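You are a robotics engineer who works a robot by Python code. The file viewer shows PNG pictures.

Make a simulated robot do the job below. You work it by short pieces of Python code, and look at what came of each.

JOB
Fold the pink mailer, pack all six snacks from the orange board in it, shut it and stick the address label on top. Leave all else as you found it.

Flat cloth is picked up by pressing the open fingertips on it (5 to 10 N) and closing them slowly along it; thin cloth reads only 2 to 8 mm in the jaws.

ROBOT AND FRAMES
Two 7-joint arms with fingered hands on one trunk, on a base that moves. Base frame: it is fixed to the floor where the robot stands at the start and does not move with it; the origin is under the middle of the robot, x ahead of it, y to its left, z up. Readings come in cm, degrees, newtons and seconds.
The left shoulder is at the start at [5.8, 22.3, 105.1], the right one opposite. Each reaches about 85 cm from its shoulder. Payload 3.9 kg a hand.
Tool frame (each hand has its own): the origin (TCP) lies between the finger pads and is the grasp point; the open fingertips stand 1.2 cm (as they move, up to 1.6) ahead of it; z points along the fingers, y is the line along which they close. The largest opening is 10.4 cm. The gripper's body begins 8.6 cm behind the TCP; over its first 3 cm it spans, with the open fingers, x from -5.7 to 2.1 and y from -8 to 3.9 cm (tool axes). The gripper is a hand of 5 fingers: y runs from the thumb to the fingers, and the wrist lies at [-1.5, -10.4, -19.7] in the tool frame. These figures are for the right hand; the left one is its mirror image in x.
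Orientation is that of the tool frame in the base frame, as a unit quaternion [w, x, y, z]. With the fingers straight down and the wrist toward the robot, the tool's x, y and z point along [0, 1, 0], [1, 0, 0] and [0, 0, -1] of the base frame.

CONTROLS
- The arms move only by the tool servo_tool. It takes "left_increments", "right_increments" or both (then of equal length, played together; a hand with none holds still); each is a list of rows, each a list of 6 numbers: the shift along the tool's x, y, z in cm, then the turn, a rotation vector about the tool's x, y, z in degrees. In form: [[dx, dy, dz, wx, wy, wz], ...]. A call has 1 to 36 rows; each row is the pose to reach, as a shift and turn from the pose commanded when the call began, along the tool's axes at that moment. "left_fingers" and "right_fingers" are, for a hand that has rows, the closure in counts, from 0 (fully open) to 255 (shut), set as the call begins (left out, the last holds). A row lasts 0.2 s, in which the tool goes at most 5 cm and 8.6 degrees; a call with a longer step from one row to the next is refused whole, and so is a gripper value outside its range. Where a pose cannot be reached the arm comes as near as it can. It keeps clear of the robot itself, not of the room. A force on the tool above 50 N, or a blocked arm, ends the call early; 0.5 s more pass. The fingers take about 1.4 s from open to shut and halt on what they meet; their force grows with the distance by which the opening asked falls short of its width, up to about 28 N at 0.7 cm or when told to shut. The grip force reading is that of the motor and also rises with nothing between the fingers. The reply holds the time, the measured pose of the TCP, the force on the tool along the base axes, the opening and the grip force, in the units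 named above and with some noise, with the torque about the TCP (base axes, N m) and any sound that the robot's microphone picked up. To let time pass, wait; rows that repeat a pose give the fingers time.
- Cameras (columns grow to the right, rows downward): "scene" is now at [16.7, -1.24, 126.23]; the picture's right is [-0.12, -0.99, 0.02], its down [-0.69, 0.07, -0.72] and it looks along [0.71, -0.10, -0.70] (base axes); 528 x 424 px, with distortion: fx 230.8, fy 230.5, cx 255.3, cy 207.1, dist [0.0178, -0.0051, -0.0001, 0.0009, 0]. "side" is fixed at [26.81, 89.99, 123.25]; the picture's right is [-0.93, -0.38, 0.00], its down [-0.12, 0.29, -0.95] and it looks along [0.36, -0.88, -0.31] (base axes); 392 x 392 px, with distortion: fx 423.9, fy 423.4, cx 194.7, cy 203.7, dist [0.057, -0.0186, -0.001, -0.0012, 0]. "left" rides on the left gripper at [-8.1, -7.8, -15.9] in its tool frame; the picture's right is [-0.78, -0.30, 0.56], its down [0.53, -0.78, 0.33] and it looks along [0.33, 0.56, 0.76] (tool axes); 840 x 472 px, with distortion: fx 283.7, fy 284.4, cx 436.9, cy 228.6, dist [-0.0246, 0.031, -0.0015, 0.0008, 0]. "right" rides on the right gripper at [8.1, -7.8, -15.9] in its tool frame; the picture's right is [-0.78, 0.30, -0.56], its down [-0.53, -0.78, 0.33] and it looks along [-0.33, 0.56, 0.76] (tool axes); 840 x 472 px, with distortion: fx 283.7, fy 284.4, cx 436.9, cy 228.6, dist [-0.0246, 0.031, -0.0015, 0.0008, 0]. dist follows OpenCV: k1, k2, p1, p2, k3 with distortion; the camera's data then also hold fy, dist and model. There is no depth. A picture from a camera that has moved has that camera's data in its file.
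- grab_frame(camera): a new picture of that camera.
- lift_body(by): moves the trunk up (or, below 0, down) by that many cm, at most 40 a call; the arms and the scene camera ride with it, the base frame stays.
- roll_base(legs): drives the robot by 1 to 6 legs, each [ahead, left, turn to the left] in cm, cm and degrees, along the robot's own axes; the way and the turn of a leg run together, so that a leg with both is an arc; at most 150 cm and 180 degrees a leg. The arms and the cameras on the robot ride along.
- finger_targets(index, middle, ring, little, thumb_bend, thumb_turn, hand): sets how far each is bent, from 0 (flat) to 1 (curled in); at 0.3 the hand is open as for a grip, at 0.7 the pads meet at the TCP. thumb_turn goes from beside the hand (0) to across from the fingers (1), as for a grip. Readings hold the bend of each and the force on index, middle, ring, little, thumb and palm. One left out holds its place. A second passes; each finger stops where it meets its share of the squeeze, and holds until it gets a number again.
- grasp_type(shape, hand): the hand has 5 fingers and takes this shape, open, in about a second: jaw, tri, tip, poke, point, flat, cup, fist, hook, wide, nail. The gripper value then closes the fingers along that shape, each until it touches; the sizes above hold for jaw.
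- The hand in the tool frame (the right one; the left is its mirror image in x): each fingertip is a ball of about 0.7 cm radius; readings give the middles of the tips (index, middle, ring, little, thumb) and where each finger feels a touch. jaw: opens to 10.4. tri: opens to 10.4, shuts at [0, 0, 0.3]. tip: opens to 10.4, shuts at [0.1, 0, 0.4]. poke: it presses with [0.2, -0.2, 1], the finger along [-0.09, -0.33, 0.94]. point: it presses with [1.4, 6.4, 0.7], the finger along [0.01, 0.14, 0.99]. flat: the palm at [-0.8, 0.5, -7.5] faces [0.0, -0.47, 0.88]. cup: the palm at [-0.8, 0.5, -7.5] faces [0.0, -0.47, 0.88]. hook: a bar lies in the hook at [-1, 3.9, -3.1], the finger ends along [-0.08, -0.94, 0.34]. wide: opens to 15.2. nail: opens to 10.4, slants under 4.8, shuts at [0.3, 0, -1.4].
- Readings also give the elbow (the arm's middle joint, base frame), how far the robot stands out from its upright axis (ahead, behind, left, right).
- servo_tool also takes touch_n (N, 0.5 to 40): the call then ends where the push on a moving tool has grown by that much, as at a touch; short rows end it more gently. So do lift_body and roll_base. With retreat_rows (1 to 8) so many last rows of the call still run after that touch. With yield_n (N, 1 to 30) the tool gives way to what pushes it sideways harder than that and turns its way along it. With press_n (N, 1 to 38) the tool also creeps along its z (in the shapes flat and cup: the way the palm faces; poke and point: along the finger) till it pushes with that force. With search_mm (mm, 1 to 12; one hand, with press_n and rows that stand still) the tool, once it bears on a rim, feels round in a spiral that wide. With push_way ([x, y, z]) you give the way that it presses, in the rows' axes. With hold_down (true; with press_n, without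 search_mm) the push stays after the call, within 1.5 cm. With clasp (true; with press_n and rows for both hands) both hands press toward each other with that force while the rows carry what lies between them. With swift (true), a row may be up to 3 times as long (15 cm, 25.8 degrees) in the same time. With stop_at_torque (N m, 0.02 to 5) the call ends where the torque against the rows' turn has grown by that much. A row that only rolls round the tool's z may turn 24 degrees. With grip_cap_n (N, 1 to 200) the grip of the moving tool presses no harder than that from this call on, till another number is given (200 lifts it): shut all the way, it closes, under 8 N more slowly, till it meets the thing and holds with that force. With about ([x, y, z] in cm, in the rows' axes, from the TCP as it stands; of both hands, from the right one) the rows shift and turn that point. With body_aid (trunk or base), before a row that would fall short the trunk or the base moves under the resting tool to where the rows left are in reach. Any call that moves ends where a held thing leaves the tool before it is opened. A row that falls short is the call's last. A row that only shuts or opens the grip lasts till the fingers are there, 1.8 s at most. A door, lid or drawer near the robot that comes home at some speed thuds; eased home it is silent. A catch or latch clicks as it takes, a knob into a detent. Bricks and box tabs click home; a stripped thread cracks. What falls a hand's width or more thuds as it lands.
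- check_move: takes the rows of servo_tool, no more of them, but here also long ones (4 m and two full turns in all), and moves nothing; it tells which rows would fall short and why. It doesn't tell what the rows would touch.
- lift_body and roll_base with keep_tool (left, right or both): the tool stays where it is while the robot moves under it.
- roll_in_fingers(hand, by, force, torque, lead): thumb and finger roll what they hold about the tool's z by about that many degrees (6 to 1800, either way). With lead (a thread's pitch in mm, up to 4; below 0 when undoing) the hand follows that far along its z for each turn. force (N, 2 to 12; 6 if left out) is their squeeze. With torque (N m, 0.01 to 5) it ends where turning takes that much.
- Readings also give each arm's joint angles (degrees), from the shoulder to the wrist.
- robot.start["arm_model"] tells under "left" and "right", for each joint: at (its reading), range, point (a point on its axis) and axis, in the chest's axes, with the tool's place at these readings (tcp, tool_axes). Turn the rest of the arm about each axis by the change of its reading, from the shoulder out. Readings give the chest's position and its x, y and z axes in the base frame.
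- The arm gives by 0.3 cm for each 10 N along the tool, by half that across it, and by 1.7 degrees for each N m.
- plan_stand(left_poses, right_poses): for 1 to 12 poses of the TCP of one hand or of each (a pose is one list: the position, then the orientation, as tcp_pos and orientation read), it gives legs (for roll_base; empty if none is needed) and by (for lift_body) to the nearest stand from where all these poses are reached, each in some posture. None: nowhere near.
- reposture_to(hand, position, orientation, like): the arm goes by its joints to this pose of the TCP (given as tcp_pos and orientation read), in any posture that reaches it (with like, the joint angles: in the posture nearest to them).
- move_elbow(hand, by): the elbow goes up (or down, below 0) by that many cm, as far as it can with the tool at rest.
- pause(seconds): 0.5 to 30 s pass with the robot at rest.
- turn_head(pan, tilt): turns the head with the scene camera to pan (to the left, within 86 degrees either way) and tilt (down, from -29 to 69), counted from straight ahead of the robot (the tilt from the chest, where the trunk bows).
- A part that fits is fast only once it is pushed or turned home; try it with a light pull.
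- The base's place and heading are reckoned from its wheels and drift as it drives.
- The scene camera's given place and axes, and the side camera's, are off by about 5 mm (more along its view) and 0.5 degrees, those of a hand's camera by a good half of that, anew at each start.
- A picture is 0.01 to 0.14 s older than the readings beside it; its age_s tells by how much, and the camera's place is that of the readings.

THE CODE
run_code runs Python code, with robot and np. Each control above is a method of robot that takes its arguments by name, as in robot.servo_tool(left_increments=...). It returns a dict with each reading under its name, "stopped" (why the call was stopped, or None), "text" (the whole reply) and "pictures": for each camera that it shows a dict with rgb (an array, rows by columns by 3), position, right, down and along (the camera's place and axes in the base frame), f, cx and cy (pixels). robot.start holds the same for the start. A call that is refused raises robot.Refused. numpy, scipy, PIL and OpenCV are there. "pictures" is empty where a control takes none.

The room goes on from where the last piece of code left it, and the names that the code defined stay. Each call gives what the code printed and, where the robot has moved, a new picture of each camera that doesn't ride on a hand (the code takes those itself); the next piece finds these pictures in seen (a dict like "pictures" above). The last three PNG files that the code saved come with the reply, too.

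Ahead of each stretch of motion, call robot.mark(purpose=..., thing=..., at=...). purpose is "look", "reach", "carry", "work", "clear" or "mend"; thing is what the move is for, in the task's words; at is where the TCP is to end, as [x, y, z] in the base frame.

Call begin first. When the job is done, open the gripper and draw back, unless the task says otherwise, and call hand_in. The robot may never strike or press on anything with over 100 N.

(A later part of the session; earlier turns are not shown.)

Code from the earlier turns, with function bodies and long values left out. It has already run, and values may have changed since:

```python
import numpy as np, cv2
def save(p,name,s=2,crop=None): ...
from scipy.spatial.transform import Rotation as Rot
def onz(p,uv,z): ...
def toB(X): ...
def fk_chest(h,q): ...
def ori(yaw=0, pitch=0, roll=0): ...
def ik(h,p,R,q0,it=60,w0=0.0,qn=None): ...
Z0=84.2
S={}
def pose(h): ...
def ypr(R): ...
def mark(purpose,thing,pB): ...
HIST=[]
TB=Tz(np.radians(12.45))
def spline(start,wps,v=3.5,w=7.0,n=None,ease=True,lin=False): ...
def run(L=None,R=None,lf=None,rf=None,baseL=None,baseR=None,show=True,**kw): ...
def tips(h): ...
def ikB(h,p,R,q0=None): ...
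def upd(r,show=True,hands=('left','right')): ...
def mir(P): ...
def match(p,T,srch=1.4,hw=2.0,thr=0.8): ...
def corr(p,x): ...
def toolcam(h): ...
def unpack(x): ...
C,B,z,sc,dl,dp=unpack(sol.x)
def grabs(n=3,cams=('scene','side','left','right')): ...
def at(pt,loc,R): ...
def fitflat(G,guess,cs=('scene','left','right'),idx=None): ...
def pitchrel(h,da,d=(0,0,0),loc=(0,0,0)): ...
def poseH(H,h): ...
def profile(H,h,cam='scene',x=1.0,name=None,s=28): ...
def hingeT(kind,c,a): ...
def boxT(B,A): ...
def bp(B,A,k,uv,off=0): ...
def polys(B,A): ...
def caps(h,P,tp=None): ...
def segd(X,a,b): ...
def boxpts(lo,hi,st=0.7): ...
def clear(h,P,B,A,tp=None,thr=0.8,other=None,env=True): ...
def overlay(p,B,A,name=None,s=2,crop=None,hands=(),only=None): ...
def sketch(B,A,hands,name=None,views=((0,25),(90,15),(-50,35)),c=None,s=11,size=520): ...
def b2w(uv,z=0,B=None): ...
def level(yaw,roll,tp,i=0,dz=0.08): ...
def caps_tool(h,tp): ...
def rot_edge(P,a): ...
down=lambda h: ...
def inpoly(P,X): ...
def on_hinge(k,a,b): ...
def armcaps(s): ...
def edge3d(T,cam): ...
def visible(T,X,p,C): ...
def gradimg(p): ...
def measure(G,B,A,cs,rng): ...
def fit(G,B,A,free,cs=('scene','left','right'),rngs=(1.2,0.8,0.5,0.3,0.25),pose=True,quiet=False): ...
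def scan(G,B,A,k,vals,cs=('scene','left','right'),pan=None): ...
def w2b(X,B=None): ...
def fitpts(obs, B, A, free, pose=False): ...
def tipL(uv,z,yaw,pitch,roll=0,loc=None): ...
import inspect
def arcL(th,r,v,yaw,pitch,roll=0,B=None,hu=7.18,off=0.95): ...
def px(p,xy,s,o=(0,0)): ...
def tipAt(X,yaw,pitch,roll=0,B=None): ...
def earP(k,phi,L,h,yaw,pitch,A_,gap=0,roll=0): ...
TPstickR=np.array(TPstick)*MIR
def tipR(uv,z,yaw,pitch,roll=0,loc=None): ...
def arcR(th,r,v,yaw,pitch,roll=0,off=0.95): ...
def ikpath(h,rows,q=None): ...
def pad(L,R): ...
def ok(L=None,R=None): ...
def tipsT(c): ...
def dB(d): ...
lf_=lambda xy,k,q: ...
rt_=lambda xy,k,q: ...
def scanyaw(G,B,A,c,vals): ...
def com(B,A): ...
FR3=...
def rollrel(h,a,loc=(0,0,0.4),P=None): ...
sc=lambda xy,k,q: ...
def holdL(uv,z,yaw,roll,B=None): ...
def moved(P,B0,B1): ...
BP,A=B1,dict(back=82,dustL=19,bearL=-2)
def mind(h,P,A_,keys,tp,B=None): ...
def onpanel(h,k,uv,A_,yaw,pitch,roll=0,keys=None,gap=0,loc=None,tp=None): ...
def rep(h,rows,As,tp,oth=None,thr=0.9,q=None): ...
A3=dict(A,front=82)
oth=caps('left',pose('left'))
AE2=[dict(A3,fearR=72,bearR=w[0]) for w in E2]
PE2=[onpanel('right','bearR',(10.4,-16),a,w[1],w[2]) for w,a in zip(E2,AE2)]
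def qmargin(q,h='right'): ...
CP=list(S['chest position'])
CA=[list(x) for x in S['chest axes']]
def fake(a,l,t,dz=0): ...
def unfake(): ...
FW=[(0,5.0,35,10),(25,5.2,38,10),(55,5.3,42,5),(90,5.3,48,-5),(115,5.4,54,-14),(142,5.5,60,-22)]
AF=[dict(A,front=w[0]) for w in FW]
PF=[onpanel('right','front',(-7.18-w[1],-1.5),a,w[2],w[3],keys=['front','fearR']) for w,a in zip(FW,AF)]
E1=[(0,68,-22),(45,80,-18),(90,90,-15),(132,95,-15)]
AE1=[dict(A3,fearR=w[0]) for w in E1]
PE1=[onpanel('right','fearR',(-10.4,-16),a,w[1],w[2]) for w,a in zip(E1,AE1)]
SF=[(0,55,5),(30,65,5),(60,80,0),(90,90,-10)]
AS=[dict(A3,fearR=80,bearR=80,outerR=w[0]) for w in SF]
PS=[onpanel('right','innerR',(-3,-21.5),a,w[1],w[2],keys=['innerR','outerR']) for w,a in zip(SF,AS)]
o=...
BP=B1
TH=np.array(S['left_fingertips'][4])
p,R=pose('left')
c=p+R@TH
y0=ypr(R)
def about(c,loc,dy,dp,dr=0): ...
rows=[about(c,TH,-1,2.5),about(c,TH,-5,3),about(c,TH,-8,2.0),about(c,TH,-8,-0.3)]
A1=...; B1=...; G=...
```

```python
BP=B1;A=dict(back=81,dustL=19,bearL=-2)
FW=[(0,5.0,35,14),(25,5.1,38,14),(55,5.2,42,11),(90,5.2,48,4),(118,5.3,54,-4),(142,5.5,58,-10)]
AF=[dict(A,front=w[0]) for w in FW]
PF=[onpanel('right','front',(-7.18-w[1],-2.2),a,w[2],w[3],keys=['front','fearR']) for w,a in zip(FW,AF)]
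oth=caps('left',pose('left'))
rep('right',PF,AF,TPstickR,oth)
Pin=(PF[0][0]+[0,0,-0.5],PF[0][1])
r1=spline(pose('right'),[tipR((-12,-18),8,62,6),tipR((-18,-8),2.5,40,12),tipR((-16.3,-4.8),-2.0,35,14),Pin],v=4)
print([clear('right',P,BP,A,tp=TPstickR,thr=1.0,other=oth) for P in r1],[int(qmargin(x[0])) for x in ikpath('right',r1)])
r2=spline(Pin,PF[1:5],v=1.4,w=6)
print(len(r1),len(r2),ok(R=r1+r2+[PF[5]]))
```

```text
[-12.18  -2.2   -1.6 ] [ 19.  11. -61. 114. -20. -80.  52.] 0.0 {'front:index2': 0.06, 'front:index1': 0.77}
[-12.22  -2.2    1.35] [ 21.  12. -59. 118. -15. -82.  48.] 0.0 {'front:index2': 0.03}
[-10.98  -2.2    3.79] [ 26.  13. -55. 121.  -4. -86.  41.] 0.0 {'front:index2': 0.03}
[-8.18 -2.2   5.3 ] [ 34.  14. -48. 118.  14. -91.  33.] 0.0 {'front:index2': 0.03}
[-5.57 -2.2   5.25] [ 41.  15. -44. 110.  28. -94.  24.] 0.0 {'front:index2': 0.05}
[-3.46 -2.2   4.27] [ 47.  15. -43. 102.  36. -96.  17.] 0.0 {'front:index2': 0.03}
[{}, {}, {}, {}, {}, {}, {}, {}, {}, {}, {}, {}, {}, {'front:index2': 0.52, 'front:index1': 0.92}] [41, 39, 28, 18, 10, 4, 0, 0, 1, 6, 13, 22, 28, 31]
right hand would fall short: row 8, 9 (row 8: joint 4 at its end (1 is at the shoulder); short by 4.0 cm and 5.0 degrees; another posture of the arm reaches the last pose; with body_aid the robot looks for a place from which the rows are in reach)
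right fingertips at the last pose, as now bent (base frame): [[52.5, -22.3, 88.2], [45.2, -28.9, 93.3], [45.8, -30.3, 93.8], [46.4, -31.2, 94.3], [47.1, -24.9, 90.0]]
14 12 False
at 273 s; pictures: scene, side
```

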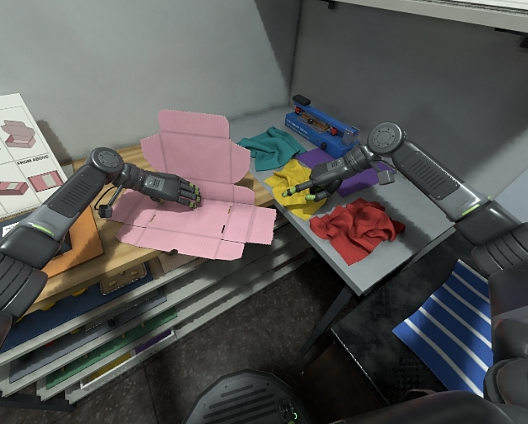

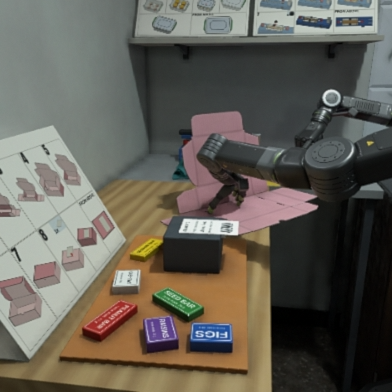

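```python
r1=spline(pose('right'),[tipR((-5,-15),7,72,-2),tipR((-12.8,-5),3.8,45,3),tipR((-15.2,-3.6),0.6,36,10),tipR((-14.8,-3.6),-1.7,35,14),Pin],v=4)
print([clear('right',P,BP,A,tp=TPstickR,thr=1.0,other=oth) for P in r1],[int(qmargin(x[0])) for x in ikpath('right',r1)])
if ok(R=r1+r2+[PF[5]]):
    mark('reach','pink mailer',r1[-1][0]);run(R=r1)
    print(w2b(tips('right')[0]))
    r2=spline(pose('right'),PF[1:5],v=1.4,w=6)
    mark('work','pink mailer',r2[-1][0]);run(R=r2)
    print(w2b(tips('right')[0]),S['right_fingertips'][0])
    G=grabs(1)
    A2=dict(A,front=115);A2['front']=scan(G,BP,A2,'front',np.arange(0,135,3.))
    B1,A1=fit(G,BP,A2,['front','fearL','fearR','back','lid','tilt'],rngs=(0.8,0.5,0.3,0.25))
    overlay(G['scene'],B1,A1,'s.png',4,(80,70,360,320))
    overlay(G['left'],B1,A1,'l.png',1.6)
    overlay(G['right'],B1,A1,'r.png',1.6)
```

```text
[{}, {}, {}, {}, {}, {}, {}, {}, {}, {}, {'front:index2': 0.77}, {}, {'front:index2': 0.52, 'front:index1': 0.92}] [40, 44, 36, 29, 24, 19, 16, 15, 16, 18, 21, 28, 30]
t 279.1 stopped: stopped in row 12 (right hand): the arm was blocked (forearm on something outside); the commanded pose is now the measured one
   left_touch : [None, None, None, None, [-0.62, -6.01, 0.76]]
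   the right forearm leant on something, up to 41 N : 
   hardest press of base, trunk or arm so far : 41 N
   stops so far : 1
  left B [ 56.3  -31.51   1.25] ypr [-129.28    2.7    26.79] F [-1.7   1.09  4.1 ] gap 8.89 ff [0.1, 0.0, 0.0, 0.0, 12.2, 0.1] q [  69.   17.  -57.   45.   99.  -70. -108.]
  right B [ 28.18 -28.21  -1.44] ypr [-1.65  6.81 -0.32] F [-0.35  0.28  0.  ] gap 4.75 ff [0.1, 0.0, 0.1, 0.0, 0.1, 0.1] q [ 40.  19. -74. 125.   3. -95.  63.]
[-14.06  -3.89   2.04]
t 283.1 stopped: None
   left_touch : [None, None, None, None, [-0.27, -6.2, 0.77]]
   hardest press of base, trunk or arm so far : 41 N
   stops so far : 1
  left B [ 56.27 -31.71   1.14] ypr [-129.25    2.82   26.81] F [-0.25 -0.66  2.4 ] gap 9.21 ff [0.1, 0.0, 0.1, 0.1, 11.3, 0.1] q [  69.   17.  -57.   45.   99.  -70. -108.]
  right B [ 35.37 -35.05   3.16] ypr [12.65 -3.88  0.12] F [-0.43 -0.11 -0.4 ] gap 4.75 ff [0.0, 0.0, 0.0, 0.0, 0.1, 0.0] q [ 56.  26. -62. 112.  40. -84.  40.]
[-5.73 -2.53  4.88] [1.2, 9.58, -2.37]
scan front 3.0 0.87
fit [ 50.69 -33.63 -42.05] {'front': 0.2, 'fearL': 1.1, 'fearR': 3.2, 'back': 77.2, 'lid': 1.8, 'tilt': -0.2} [('scene', 183, 183, 0.92), ('left', 143, 152, 0.89), ('right', 110, 111, 0.96)] med 0.23
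at 285 s; hardest press of base, trunk or arm so far: 41 N; pictures: scene, side, s.png, l.png, r.png
```

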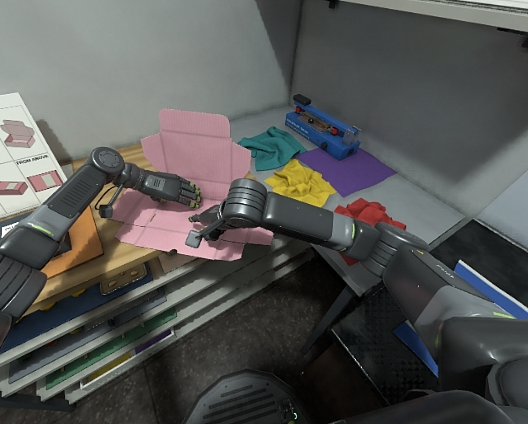

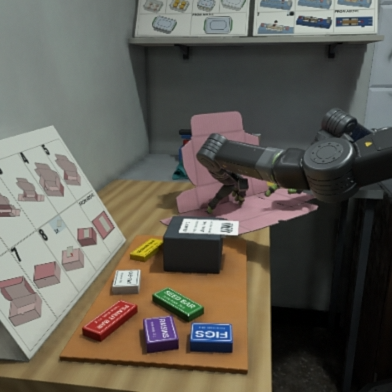

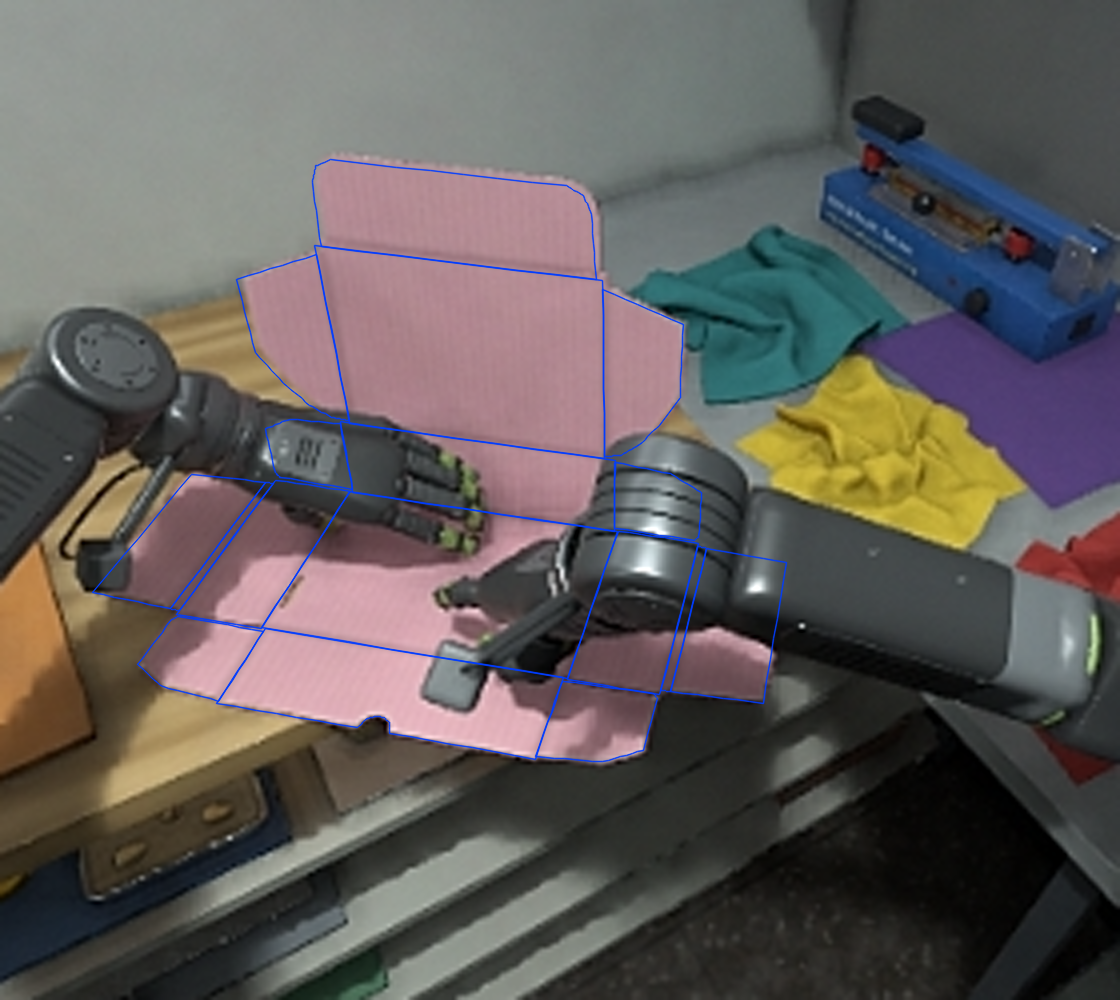

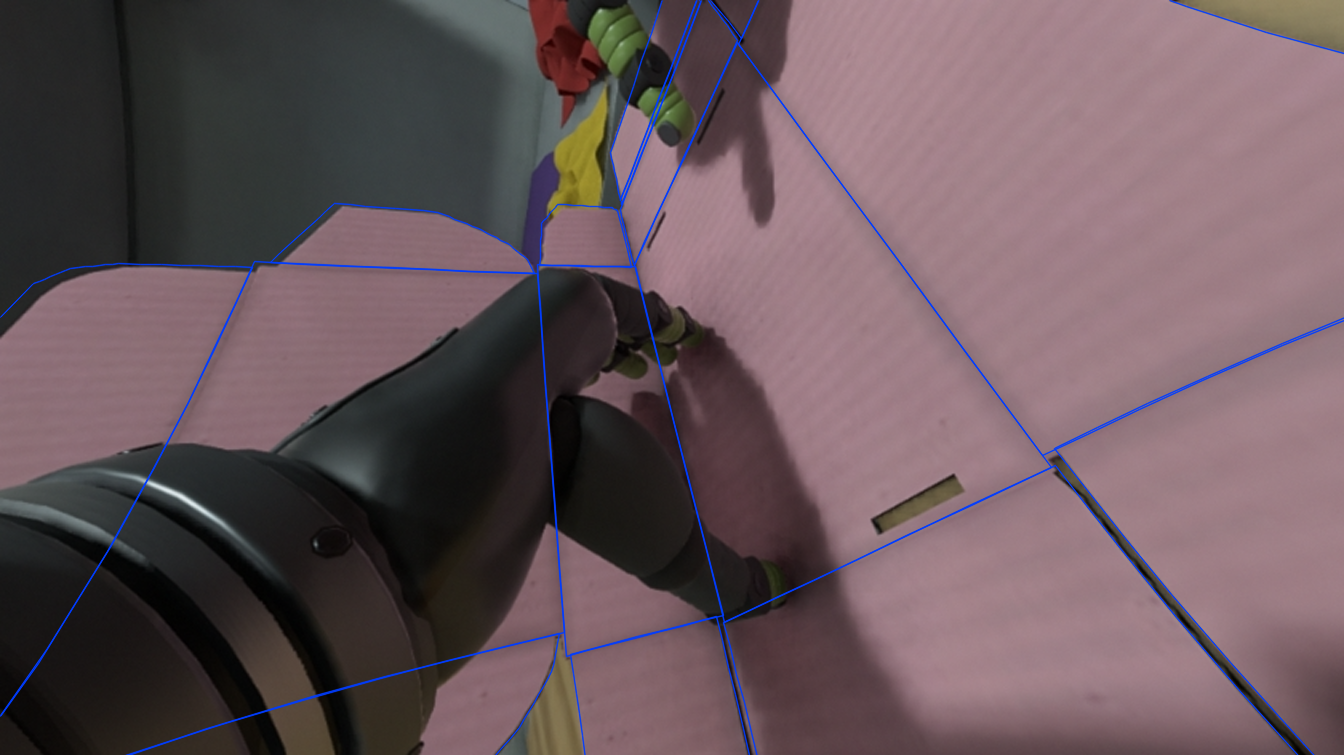

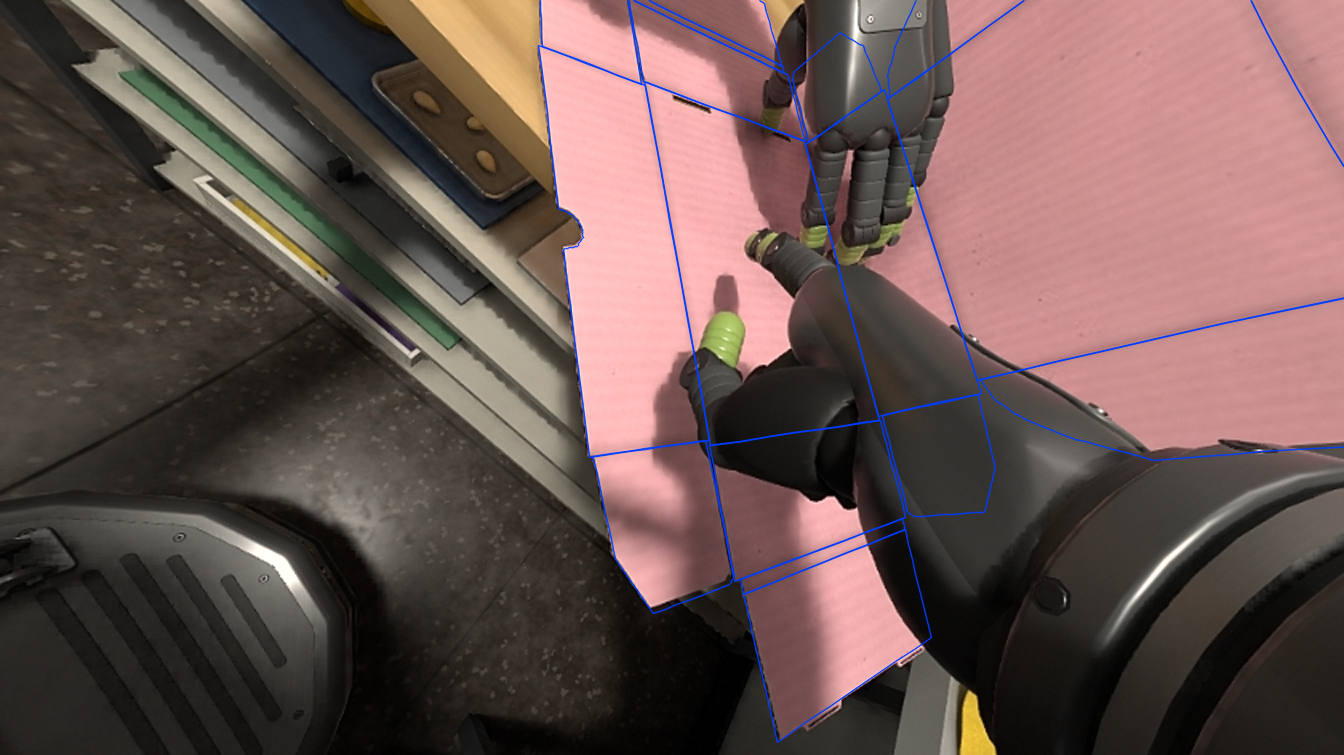

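```python
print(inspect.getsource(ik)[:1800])
print('elbow now',toB(S['right_elbow'])-[0,0,Z0])
def armpts(h,q):
    C=toB(S['chest position'])-[0,0,Z0];CRb=TB[:3,:3].T@np.array(S['chest axes']).T
    o=fk(h,q);return o,C,CRb
o,C,CRb=armpts('right',np.array([40,19,-74,125,3,-95,63.]));print([np.shape(x) for x in o])
for x in o:
    if np.shape(x)==(7,3): print(np.array(x)@CRb.T+C)
Gp=[h for h in HIST if abs(h['S']['time']-266.7)<0.01][-1]
for uv in ((362,292),(275,205),(457,226)): print(onz(Gp['scene'],uv,-0.15))
save(np.hstack([Gp['scene']['rgb'][150:380,280:528],G['scene']['rgb'][150:380,280:528]]),'s.png',3)
```

```text
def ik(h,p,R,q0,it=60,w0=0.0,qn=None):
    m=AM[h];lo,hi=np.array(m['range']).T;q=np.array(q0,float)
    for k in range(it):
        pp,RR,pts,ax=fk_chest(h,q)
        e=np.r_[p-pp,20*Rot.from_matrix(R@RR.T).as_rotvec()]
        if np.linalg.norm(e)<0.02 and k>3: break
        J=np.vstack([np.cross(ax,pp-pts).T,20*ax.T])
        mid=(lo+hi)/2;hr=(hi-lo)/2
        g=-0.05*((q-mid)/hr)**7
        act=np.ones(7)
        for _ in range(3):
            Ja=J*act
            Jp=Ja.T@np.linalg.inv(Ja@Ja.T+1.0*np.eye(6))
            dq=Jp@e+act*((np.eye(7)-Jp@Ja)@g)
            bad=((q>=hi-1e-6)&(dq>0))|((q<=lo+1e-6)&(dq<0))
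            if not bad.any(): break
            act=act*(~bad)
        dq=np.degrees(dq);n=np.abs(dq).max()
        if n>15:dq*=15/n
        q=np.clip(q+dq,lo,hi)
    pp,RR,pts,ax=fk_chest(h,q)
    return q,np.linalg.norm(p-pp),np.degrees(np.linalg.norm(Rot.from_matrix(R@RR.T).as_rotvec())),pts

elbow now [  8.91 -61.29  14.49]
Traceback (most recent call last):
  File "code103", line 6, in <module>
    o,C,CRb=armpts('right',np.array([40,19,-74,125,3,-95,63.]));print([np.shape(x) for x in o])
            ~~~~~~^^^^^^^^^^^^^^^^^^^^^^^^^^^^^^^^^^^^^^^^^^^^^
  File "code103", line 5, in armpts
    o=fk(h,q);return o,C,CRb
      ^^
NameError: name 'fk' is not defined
at 285 s; hardest press of base, trunk or arm so far: 41 N; pictures: none, as the robot has not moved
```

```python
def armpts(h,q):
    C=toB(S['chest position'])-[0,0,Z0];CRb=TB[:3,:3].T@np.array(S['chest axes']).T
    return fk_chest(h,np.array(q,float))[2]@CRb.T+C
for q in ([40,19,-74,125,3,-95,63.],S['right_joint angles'],[19,11,-61,114,-20,-80,52]): print(armpts('right',q)[[1,3,5]])
Gp=[h for h in HIST if abs(h['S']['time']-266.7)<0.01][-1]
for uv in ((362,292),(275,205),(457,226)): print(onz(Gp['scene'],uv,-0.15))
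save(np.hstack([Gp['scene']['rgb'][150:380,280:528],G['scene']['rgb'][150:380,280:528]]),'s.png',3)
print(S['trunk travel left (down, up)'])
```

```text
[[-11.02 -41.62  31.94]
 [  4.93 -56.01   7.12]
 [ 15.17 -29.18  16.8 ]]
[[-11.02 -41.62  31.94]
 [  8.72 -61.07  14.34]
 [ 26.65 -38.5   23.71]]
[[-11.02 -41.62  31.94]
 [ -2.86 -49.01   1.02]
 [ 16.3  -27.38  10.17]]
[[  7.26 -59.21  -0.15]]
[[ 40.98 -57.7   -0.15]]
[[  6.49 -99.38  -0.15]]
[-27.7, 11.4]
at 285 s; hardest press of base, trunk or arm so far: 41 N; pictures: s.png
```

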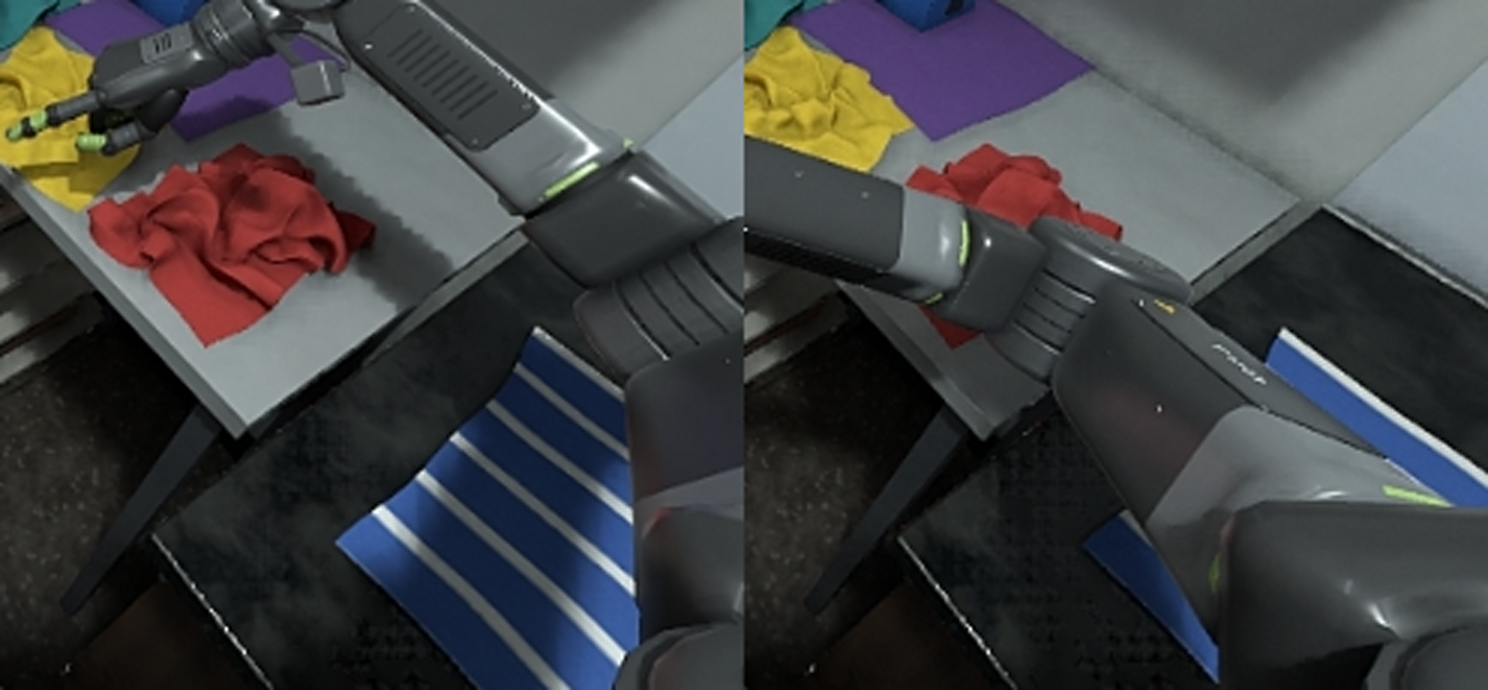

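```python
def boxd(X,lo,hi): return np.linalg.norm(np.maximum(np.maximum(np.array(lo)-X,X-np.array(hi)),0),axis=-1)
FURN={'grey':((6.5,-101,-3),(98,-59,2)),'bench':((43.9,-59.4,-4),(98,60,-0.15)),'shelf':((0,-120,44),(98,-84,48)),'disp':((50,-2.6,0),(65.5,9.8,8.6)),'poster':((76.7,-5.5,0),(92,45,27))}
def armclear(h,q):
    pt=armpts(h,q);s,e,w=pt[1],pt[3],pt[5];t=np.linspace(0,1,10)[:,None];best=(99,'')
    for X,r in ((s+t*(e-s),6.0),(e[None],7.5),(e+t*(w-e),5.5)):
        for k,(lo,hi) in FURN.items():
            d=boxd(X,lo,hi).min()-r
            if d<best[0]: best=(round(float(d),1),k)
    return best
def elb(h,P,q,dz):
    q=np.array(q,float)
    for i in range(int(abs(dz)*3)):
        pp,RR,pts,ax=fk_chest(h,q);J=np.vstack([np.cross(ax,pp-pts).T,20*ax.T]);n=np.linalg.svd(J)[2][-1]
        e0=armpts(h,q)[3,2];g=armpts(h,q+n)[3,2]-e0
        if abs(g)<0.03: break
        q=ikB(h,*P,q0=q+n*np.sign(dz)/3/g)[0]
    return q
print(armclear('right',[40,19,-74,125,3,-95,63.]))
q=np.array(S['right_joint angles'])
for dz in (0,6,12):
    q1=elb('right',pose('right'),q,dz);print(dz,np.round(q1),armpts('right',q1)[3])
    rows=spline(pose('right'),[tipR((-13,-4),4,42,4),tipR((-15.2,-3.6),0.6,36,10),tipR((-14.8,-3.6),-1.7,35,14),Pin]+PF[1:],v=2)
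    o=ikpath('right',rows,q1);print([int(qmargin(x[0])) for x in o],[int(armclear('right',x[0])[0]) for x in o],[np.round(o[i][0]) for i in (7,)],armpts('right',o[7][0])[3])
```

```text
(-1.4, 'grey')
0 [ 56.  26. -62. 112.  40. -84.  40.] [  8.72 -61.07  14.34]
[29, 26, 22, 20, 18, 18, 19, 19, 22, 26, 28, 28, 25, 23, 22, 22, 24, 27, 32, 34, 34] [4, 3, 3, 2, 0, 0, 0, -1, -1, -1, -1, -1, -1, 0, 0, 2, 3, 5, 6, 8, 8] [array([ 41.,  17., -81., 123.,  -3., -95.,  72.])] [  5.65 -55.21   7.15]
6 [ 71.  30. -80. 111.  47. -73.  51.] [ 10.53 -63.99  21.32]
[30, 26, 22, 20, 18, 18, 19, 20, 21, 23, 26, 28, 25, 23, 22, 22, 24, 27, 32, 38, 41] [11, 10, 10, 8, 7, 6, 4, 3, 2, 2, 2, 2, 3, 4, 6, 8, 10, 11, 13, 14, 14] [array([ 56.,  18., -95., 123.,   5., -95.,  87.])] [ 10.72 -57.07  12.81]
12 [ 83.  31. -94. 111.  51. -65.  59.] [ 11.82 -64.65  26.92]
[30, 26, 22, 20, 18, 18, 19, 21, 21, 23, 26, 28, 25, 23, 22, 22, 24, 27, 32, 38, 41] [17, 16, 15, 14, 12, 11, 9, 7, 6, 5, 6, 6, 7, 9, 10, 12, 14, 16, 17, 17, 17] [array([  66.,   16., -104.,  123.,   11.,  -93.,   98.])] [ 13.91 -57.15  17.29]
at 285 s; hardest press of base, trunk or arm so far: 41 N; pictures: none, as the robot has not moved
```

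```python
class Stop(Exception): pass
def go(L=None,R=None,allow=False,minclear=2.5,**kw):
    for h,rows in (('left',L),('right',R)):
        if rows is None: continue
        c=min(armclear(h,x[0]) for x in ikpath(h,rows))
        if c[0]<minclear: raise Stop(f'{h} arm clearance {c}')
    if not ok(L,R): raise Stop('reach')
    r=run(L=L,R=R,**kw)
    for h,rows in (('left',L),('right',R)):
        if rows is not None: print('  elbow',h,toB(S[h+'_elbow'])-[0,0,Z0],armclear(h,S[h+'_joint angles']))
    bad=r['stopped'] or any('out of reach' in k for k in r)
    if bad and not allow: raise Stop(str(r['stopped']))
    return r
BP=np.array([50.62,-33.64,-41.8])
mark('mend','pink mailer',pose('right')[0])
upd(robot.move_elbow(hand='right',by=13),False);print(toB(S['right_elbow'])-[0,0,Z0],S['right_joint angles'])
run(L=[pose('left')]*3,press_n=22,push_way=down('left'),hold_down=True)
PF=[onpanel('right','front',(-7.18-w[1],-2.2),a,w[2],w[3],keys=['front','fearR']) for w,a in zip(FW,AF)]
Pin=(PF[0][0]+[0,0,-0.5],PF[0][1])
r1=spline(pose('right'),[tipR((-13,-4),3.8,42,4),tipR((-15.3,-3.8),0.6,36,10),tipR((-14.8,-3.6),-1.7,35,14),Pin],v=2.5)
print([clear('right',P,BP,A,tp=TPstickR,thr=0.7,other=oth) for P in r1])
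mark('reach','pink mailer',r1[-1][0]);go(R=r1)
print(w2b(tips('right')[0]))
G=grabs(1)
overlay(G['right'],BP,A,'r.png',1.6)
```

```text
[ 11.96 -64.56  27.08] [83.2, 30.7, -94.2, 111.7, 50.7, -65.3, 59.2]
t 288.4 stopped: None
   left_mean force : [-2.94, 0.37, 12.89]
   left_still pressing with : 22
   left_touch : [[-0.92, 6.19, 0.69], None, None, None, [-0.08, -6.36, 0.78]]
   right_mean force : [-0.22, -0.23, -0.09]
   hardest press of base, trunk or arm so far : 41 N
   stops so far : 1
  left B [ 56.24 -31.61   1.02] ypr [-129.46    2.03   27.36] F [-3.99  2.32 18.7 ] gap 9.16 ff [4.3, 0.0, 0.0, 0.0, 24.8, 0.0] q [  68.   17.  -57.   46.   98.  -70. -108.]
  right B [ 35.36 -35.03   3.17] ypr [12.55 -3.84  0.27] F [-0.04 -0.2  -0.5 ] gap 4.75 ff [0.1, 0.0, 0.1, 0.0, 0.0, 0.0] q [ 83.  31. -94. 112.  51. -65.  59.]
[{}, {}, {}, {}, {}, {}, {}, {}, {}, {'front:index2': 0.52}]
t 292.4 stopped: None
   left_still pressing with : 22
   left_touch : [[-1.05, 6.12, 0.79], None, None, None, [-0.12, -6.41, 0.72]]
   hardest press of base, trunk or arm so far : 41 N
   stops so far : 1
  left B [ 56.14 -31.77   0.99] ypr [-129.15    2.91   27.57] F [-3.69  0.92 20.9 ] gap 9.16 ff [8.9, 0.0, 0.1, 0.0, 23.0, 0.0] q [  68.   17.  -56.   45.   99.  -70. -109.]
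  right B [ 31.29 -27.5   -7.24] ypr [-6.95 14.05 -0.43] F [ 1.46  1.52 -0.1 ] gap 4.75 ff [0.0, 0.0, 0.0, 0.1, 0.1, 0.0] q [  64.   15. -108.  113.    4.  -87.  101.]
  elbow right [ 13.62 -56.34  16.04] (7.1, 'grey')
[-12.05  -2.32  -2.62]
at 295 s; hardest press of base, trunk or arm so far: 41 N; pictures: scene, side, r.png
```

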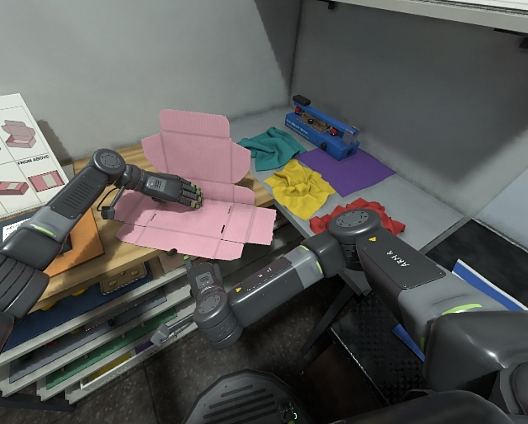

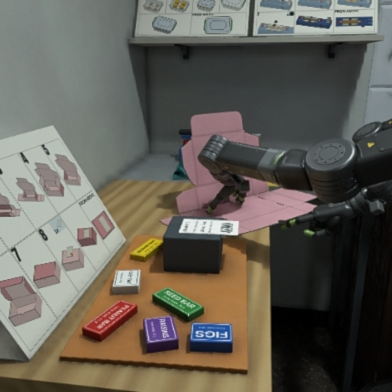

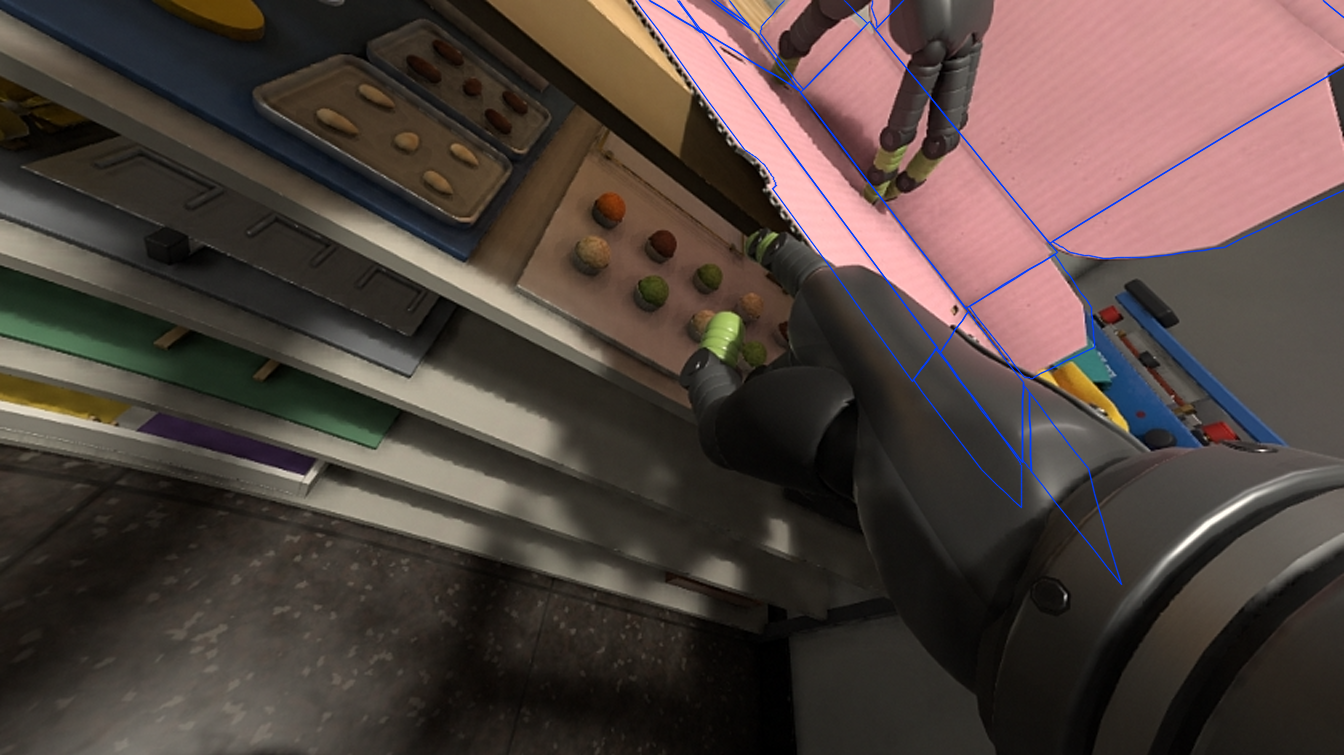

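```python
FW=[(0,4.3,35,16),(25,4.4,38,16),(55,4.7,42,12),(90,5.0,48,5),(120,5.2,54,-4),(142,5.4,58,-10)]
AF=[dict(A,front=w[0]) for w in FW]
PF=[onpanel('right','front',(-7.18-w[1],-2.3),a,w[2],w[3],keys=['front','fearR']) for w,a in zip(FW,AF)]
rep('right',PF,AF,TPstickR,oth,thr=1.2)
r2=spline(pose('right'),PF[0:5],v=1.3,w=6)
mark('work','pink mailer',r2[-1][0]);go(R=r2)
print(w2b(tips('right')[0]),S['right_fingertips'][0])
G=grabs(1)
A2=dict(A,front=115);A2['front']=scan(G,BP,A2,'front',np.arange(0,135,3.))
B1,A1=fit(G,BP,A2,['front','fearL','fearR','back','lid','tilt'],rngs=(0.8,0.5,0.3,0.25))
overlay(G['scene'],B1,A1,'s.png',4,(80,70,360,320))
overlay(G['left'],B1,A1,'l.png',1.6)
overlay(G['right'],B1,A1,'r.png',1.6)
```

```text
[-11.48  -2.3   -1.8 ] [  64.   16. -108.  112.    1.  -86.  101.] 0.0 {'front:index2': 0.09, 'front:index1': 0.24, 'front:little1': 1.01, 'front:palm': 1.02, 'fearR:little1': 1.03, 'fearR:palm': 1.08, 'front:ring1': 1.17}
[-11.59  -2.3    1.05] [  67.   18. -107.  117.    3.  -85.   98.] 0.0 {'front:index2': 0.03, 'front:index1': 0.7, 'fearR:little1': 1.14}
[-10.69  -2.3    3.38] [  72.   23. -103.  120.   13.  -80.   92.] 0.0 {'front:index2': 0.03}
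[-8.18 -2.3   5.1 ] [  80.   28. -100.  119.   31.  -70.   80.] 0.0 {'front:index2': 0.03}
[-5.45 -2.3   5.1 ] [ 87.  30. -99. 110.  52. -62.  61.] 0.0 {'front:index2': 0.03}
[-3.54 -2.3   4.21] [  90.   29. -100.  102.   65.  -60.   47.] 0.0 {'front:index2': 0.04}
t 298.8 stopped: None
   left_still pressing with : 22
   left_touch : [[-0.98, 6.03, 0.77], None, None, None, [-0.03, -6.41, 0.63]]
   right_touch : [[1.58, 9.66, -1.51], None, None, None, None]
   hardest press of base, trunk or arm so far : 41 N
   stops so far : 1
  left B [ 56.34 -31.78   1.05] ypr [-128.81    3.25   27.49] F [-2.33 -0.82 22.4 ] gap 9.16 ff [9.9, 0.1, 0.0, 0.1, 26.6, 0.0] q [  68.   17.  -56.   44.   99.  -70. -109.]
  right B [ 35.64 -34.67   3.46] ypr [13.21 -3.08  0.37] F [-2.25  2.34  0.6 ] gap 4.13 ff [4.2, 0.1, 0.1, 0.0, 0.1, 0.0] q [  89.   30. -100.  111.   52.  -61.   62.]
  elbow right [ 12.68 -64.33  29.38] (16.9, 'shelf')
[-6.88 -2.33  4.69] [1.89, 8.88, -1.7]
scan front 105.0 0.89
fit [ 50.79 -33.72 -42.13] {'front': 103.1, 'fearL': -2.4, 'fearR': 1.0, 'back': 77.9, 'lid': 0.9, 'tilt': -0.6} [('scene', 169, 177, 0.94), ('left', 180, 192, 0.86), ('right', 110, 115, 0.94)] med 0.26
at 301 s; hardest press of base, trunk or arm so far: 41 N; pictures: scene, side, s.png, l.png, r.png
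```

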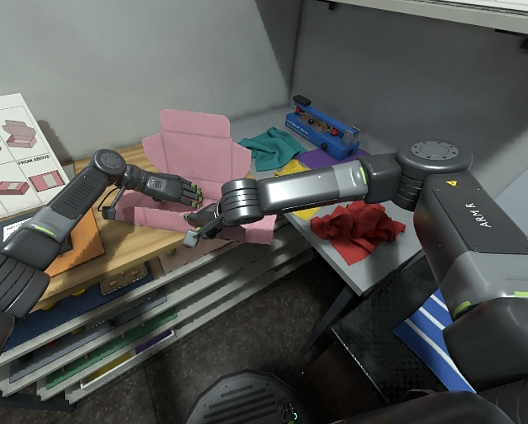

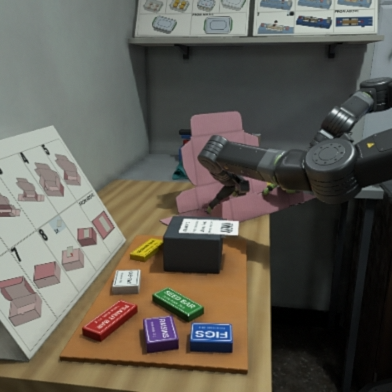

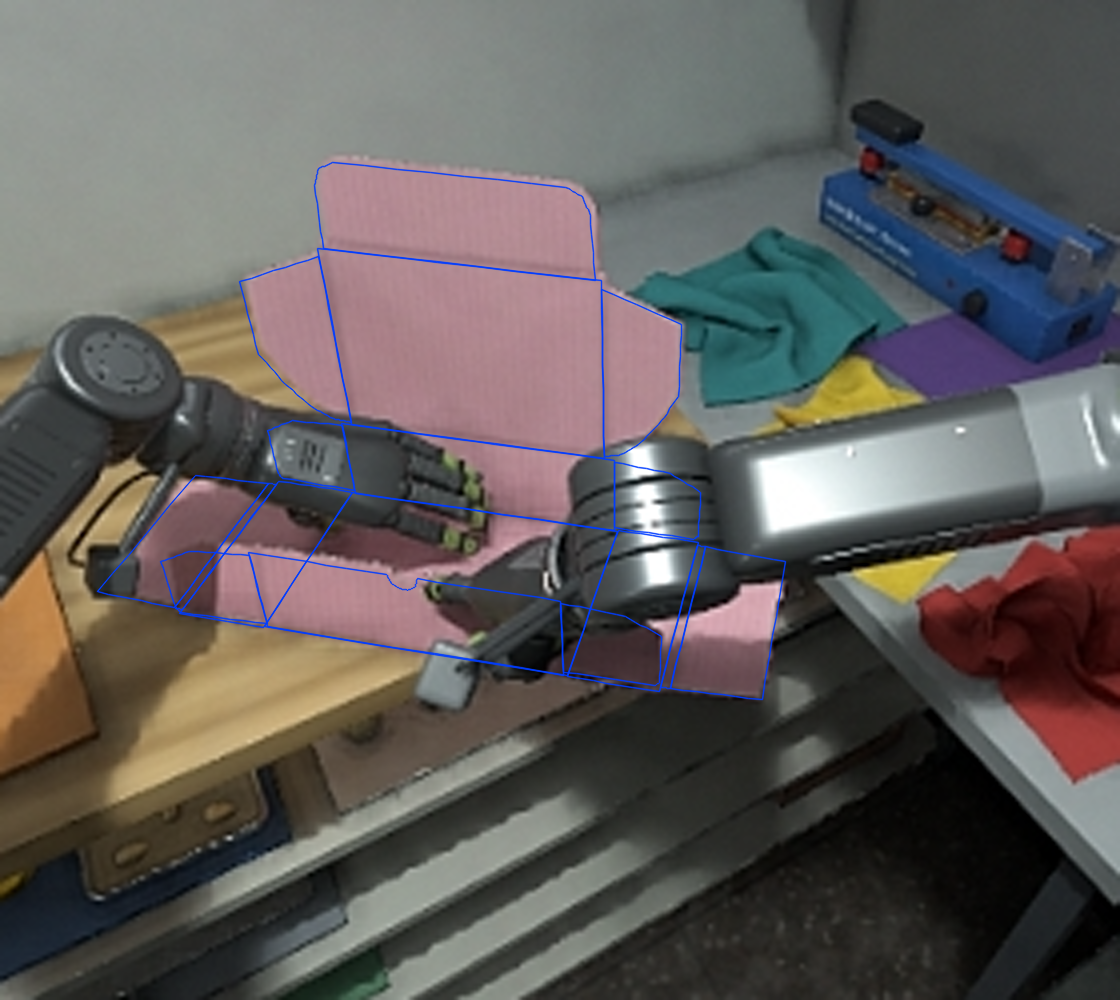

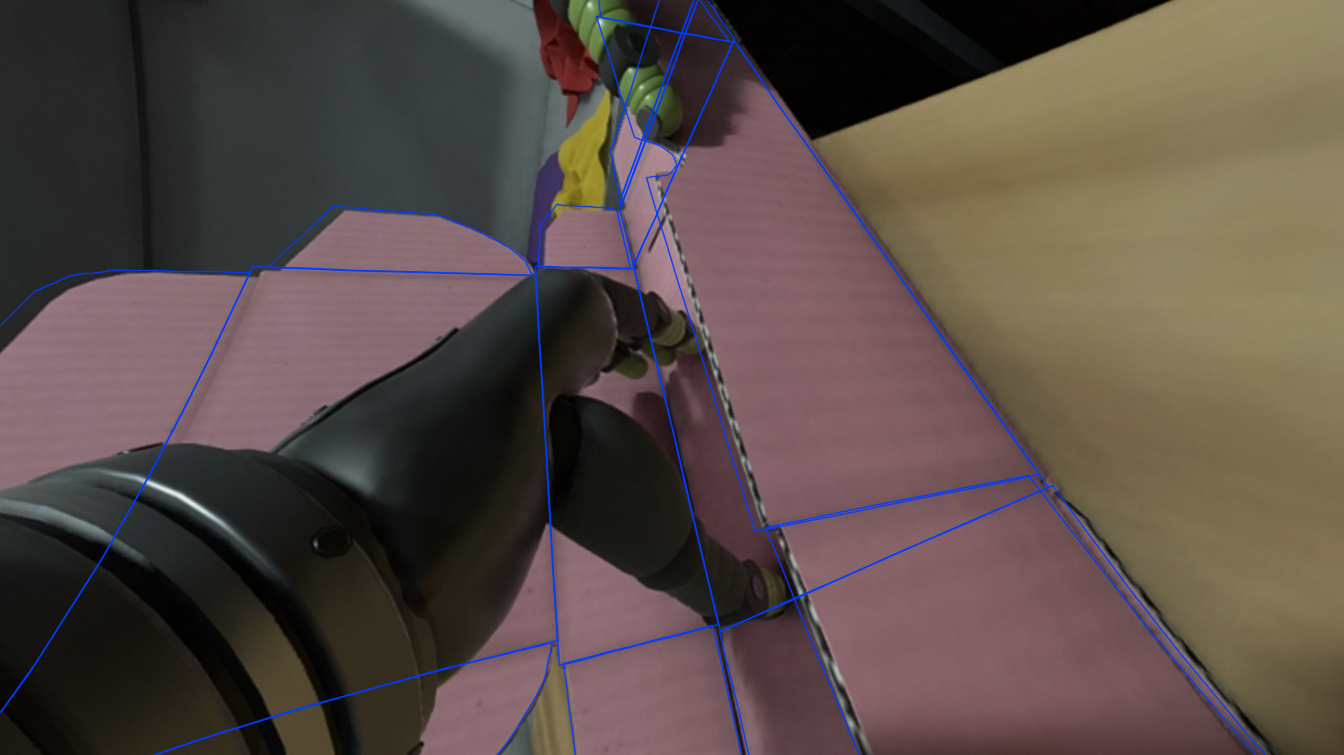

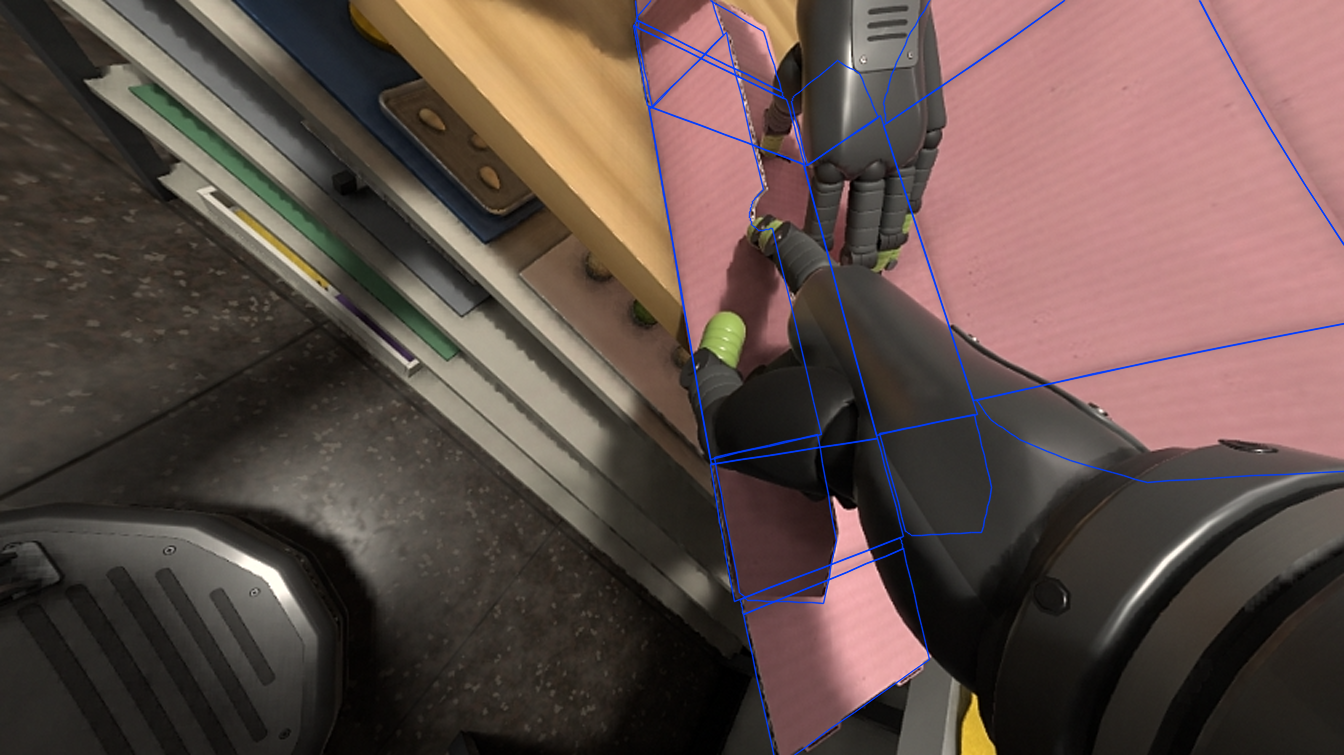

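```python
BP=np.array([50.75,-33.7,-42.05])
FW2=[(132,5.1,56,-4),(150,5.0,58,-8),(158,5.0,58,-9)]
PF2=[onpanel('right','front',(-7.18-w[1],-3.0),dict(A,front=w[0]),w[2],w[3],keys=['front']) for w in FW2]
rep('right',PF2,[dict(A,front=min(w[0],143)) for w in FW2],TPstickR,caps('left',pose('left')),thr=1.0)
print(clear('left',pose('left'),BP,dict(A,front=144,fearL=-14),thr=1.5,env=False))
r2=spline(pose('right'),PF2,v=0.8,w=6)
mark('work','pink mailer',r2[-1][0]);go(R=r2,touch_n=8,allow=True)
print(w2b(tips('right')[0]),S['right_fingertips'][0])
G=grabs(1)
A2=dict(A,front=140,fearL=-8,fearR=-8);A2['front']=scan(G,BP,A2,'front',np.arange(100,160,2.))
B1,A1=fit(G,BP,A2,['front','fearL','fearR','back','lid','tilt'],rngs=(0.8,0.5,0.3,0.25))
overlay(G['left'],B1,A1,'l.png',1.6)
overlay(G['right'],B1,A1,'r.png',1.6)
```

```text
[-4.58 -3.    4.63] [  88.   31. -101.  109.   54.  -58.   58.] 0.0 {'front:index2': 0.11}
[-3.4  -3.    3.55] [  89.   30. -102.  103.   62.  -57.   49.] 0.0 {'front:index2': -0.5}
[-2.96 -3.    2.99] [  89.   30. -101.  102.   63.  -57.   47.] 0.0 {'front:index2': -0.79, 'fearR:ring1': 0.49, 'front:ring1': 0.59, 'fearR:ring2': 0.64, 'front:ring2': 0.74, 'fearR:little1': 0.79, 'front:middle1': 0.82}
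{'base:thumb2': -0.19, 'outerL:thumb2': -0.16, 'base:index2': -0.11, 'base:middle2': 0.64, 'front:index1': 1.19, 'front:thumb1': 1.2, 'back:little2': 1.21}
t 304.3 stopped: stopped in row 7 (right hand): the force on the tool changed by as much as was asked; the commanded pose now lies on the row's line, as far along as the tool got
   left_still pressing with : 22
   left_touch : [[-0.91, 6.01, 0.85], None, None, None, [0.04, -6.45, 0.77]]
   right_touch : [[0.67, 10.19, -2.17], None, None, None, None]
   hardest press of base, trunk or arm so far : 41 N
   stops so far : 1
  left B [ 56.31 -31.84   0.96] ypr [-128.66    3.38   27.63] F [-2.33 -2.66 21.8 ] gap 9.13 ff [9.9, 0.0, 0.0, 0.0, 44.2, 0.1] q [  68.   16.  -56.   44.   99.  -70. -109.]
  right B [ 36.96 -37.21   2.39] ypr [16.92 -7.35  0.08] F [-2.38  6.36  5.8 ] gap 4.67 ff [8.6, 0.1, 0.0, 0.1, 0.1, 0.0] q [  90.   31. -102.  104.   62.  -56.   49.]
  elbow right [ 11.98 -64.73  30.26] (16.3, 'shelf')
[-3.84 -2.97  3.45] [1.11, 9.48, -2.29]
scan front 140.0 0.83
fit [ 50.8  -33.94 -41.35] {'front': 140.0, 'fearL': -13.6, 'fearR': -8.2, 'back': 76.5, 'lid': 3.5, 'tilt': -0.2} [('scene', 189, 189, 0.97), ('left', 178, 186, 0.84), ('right', 94, 95, 0.94)] med 0.23
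at 307 s; hardest press of base, trunk or arm so far: 41 N; pictures: scene, side, l.png, r.png
```

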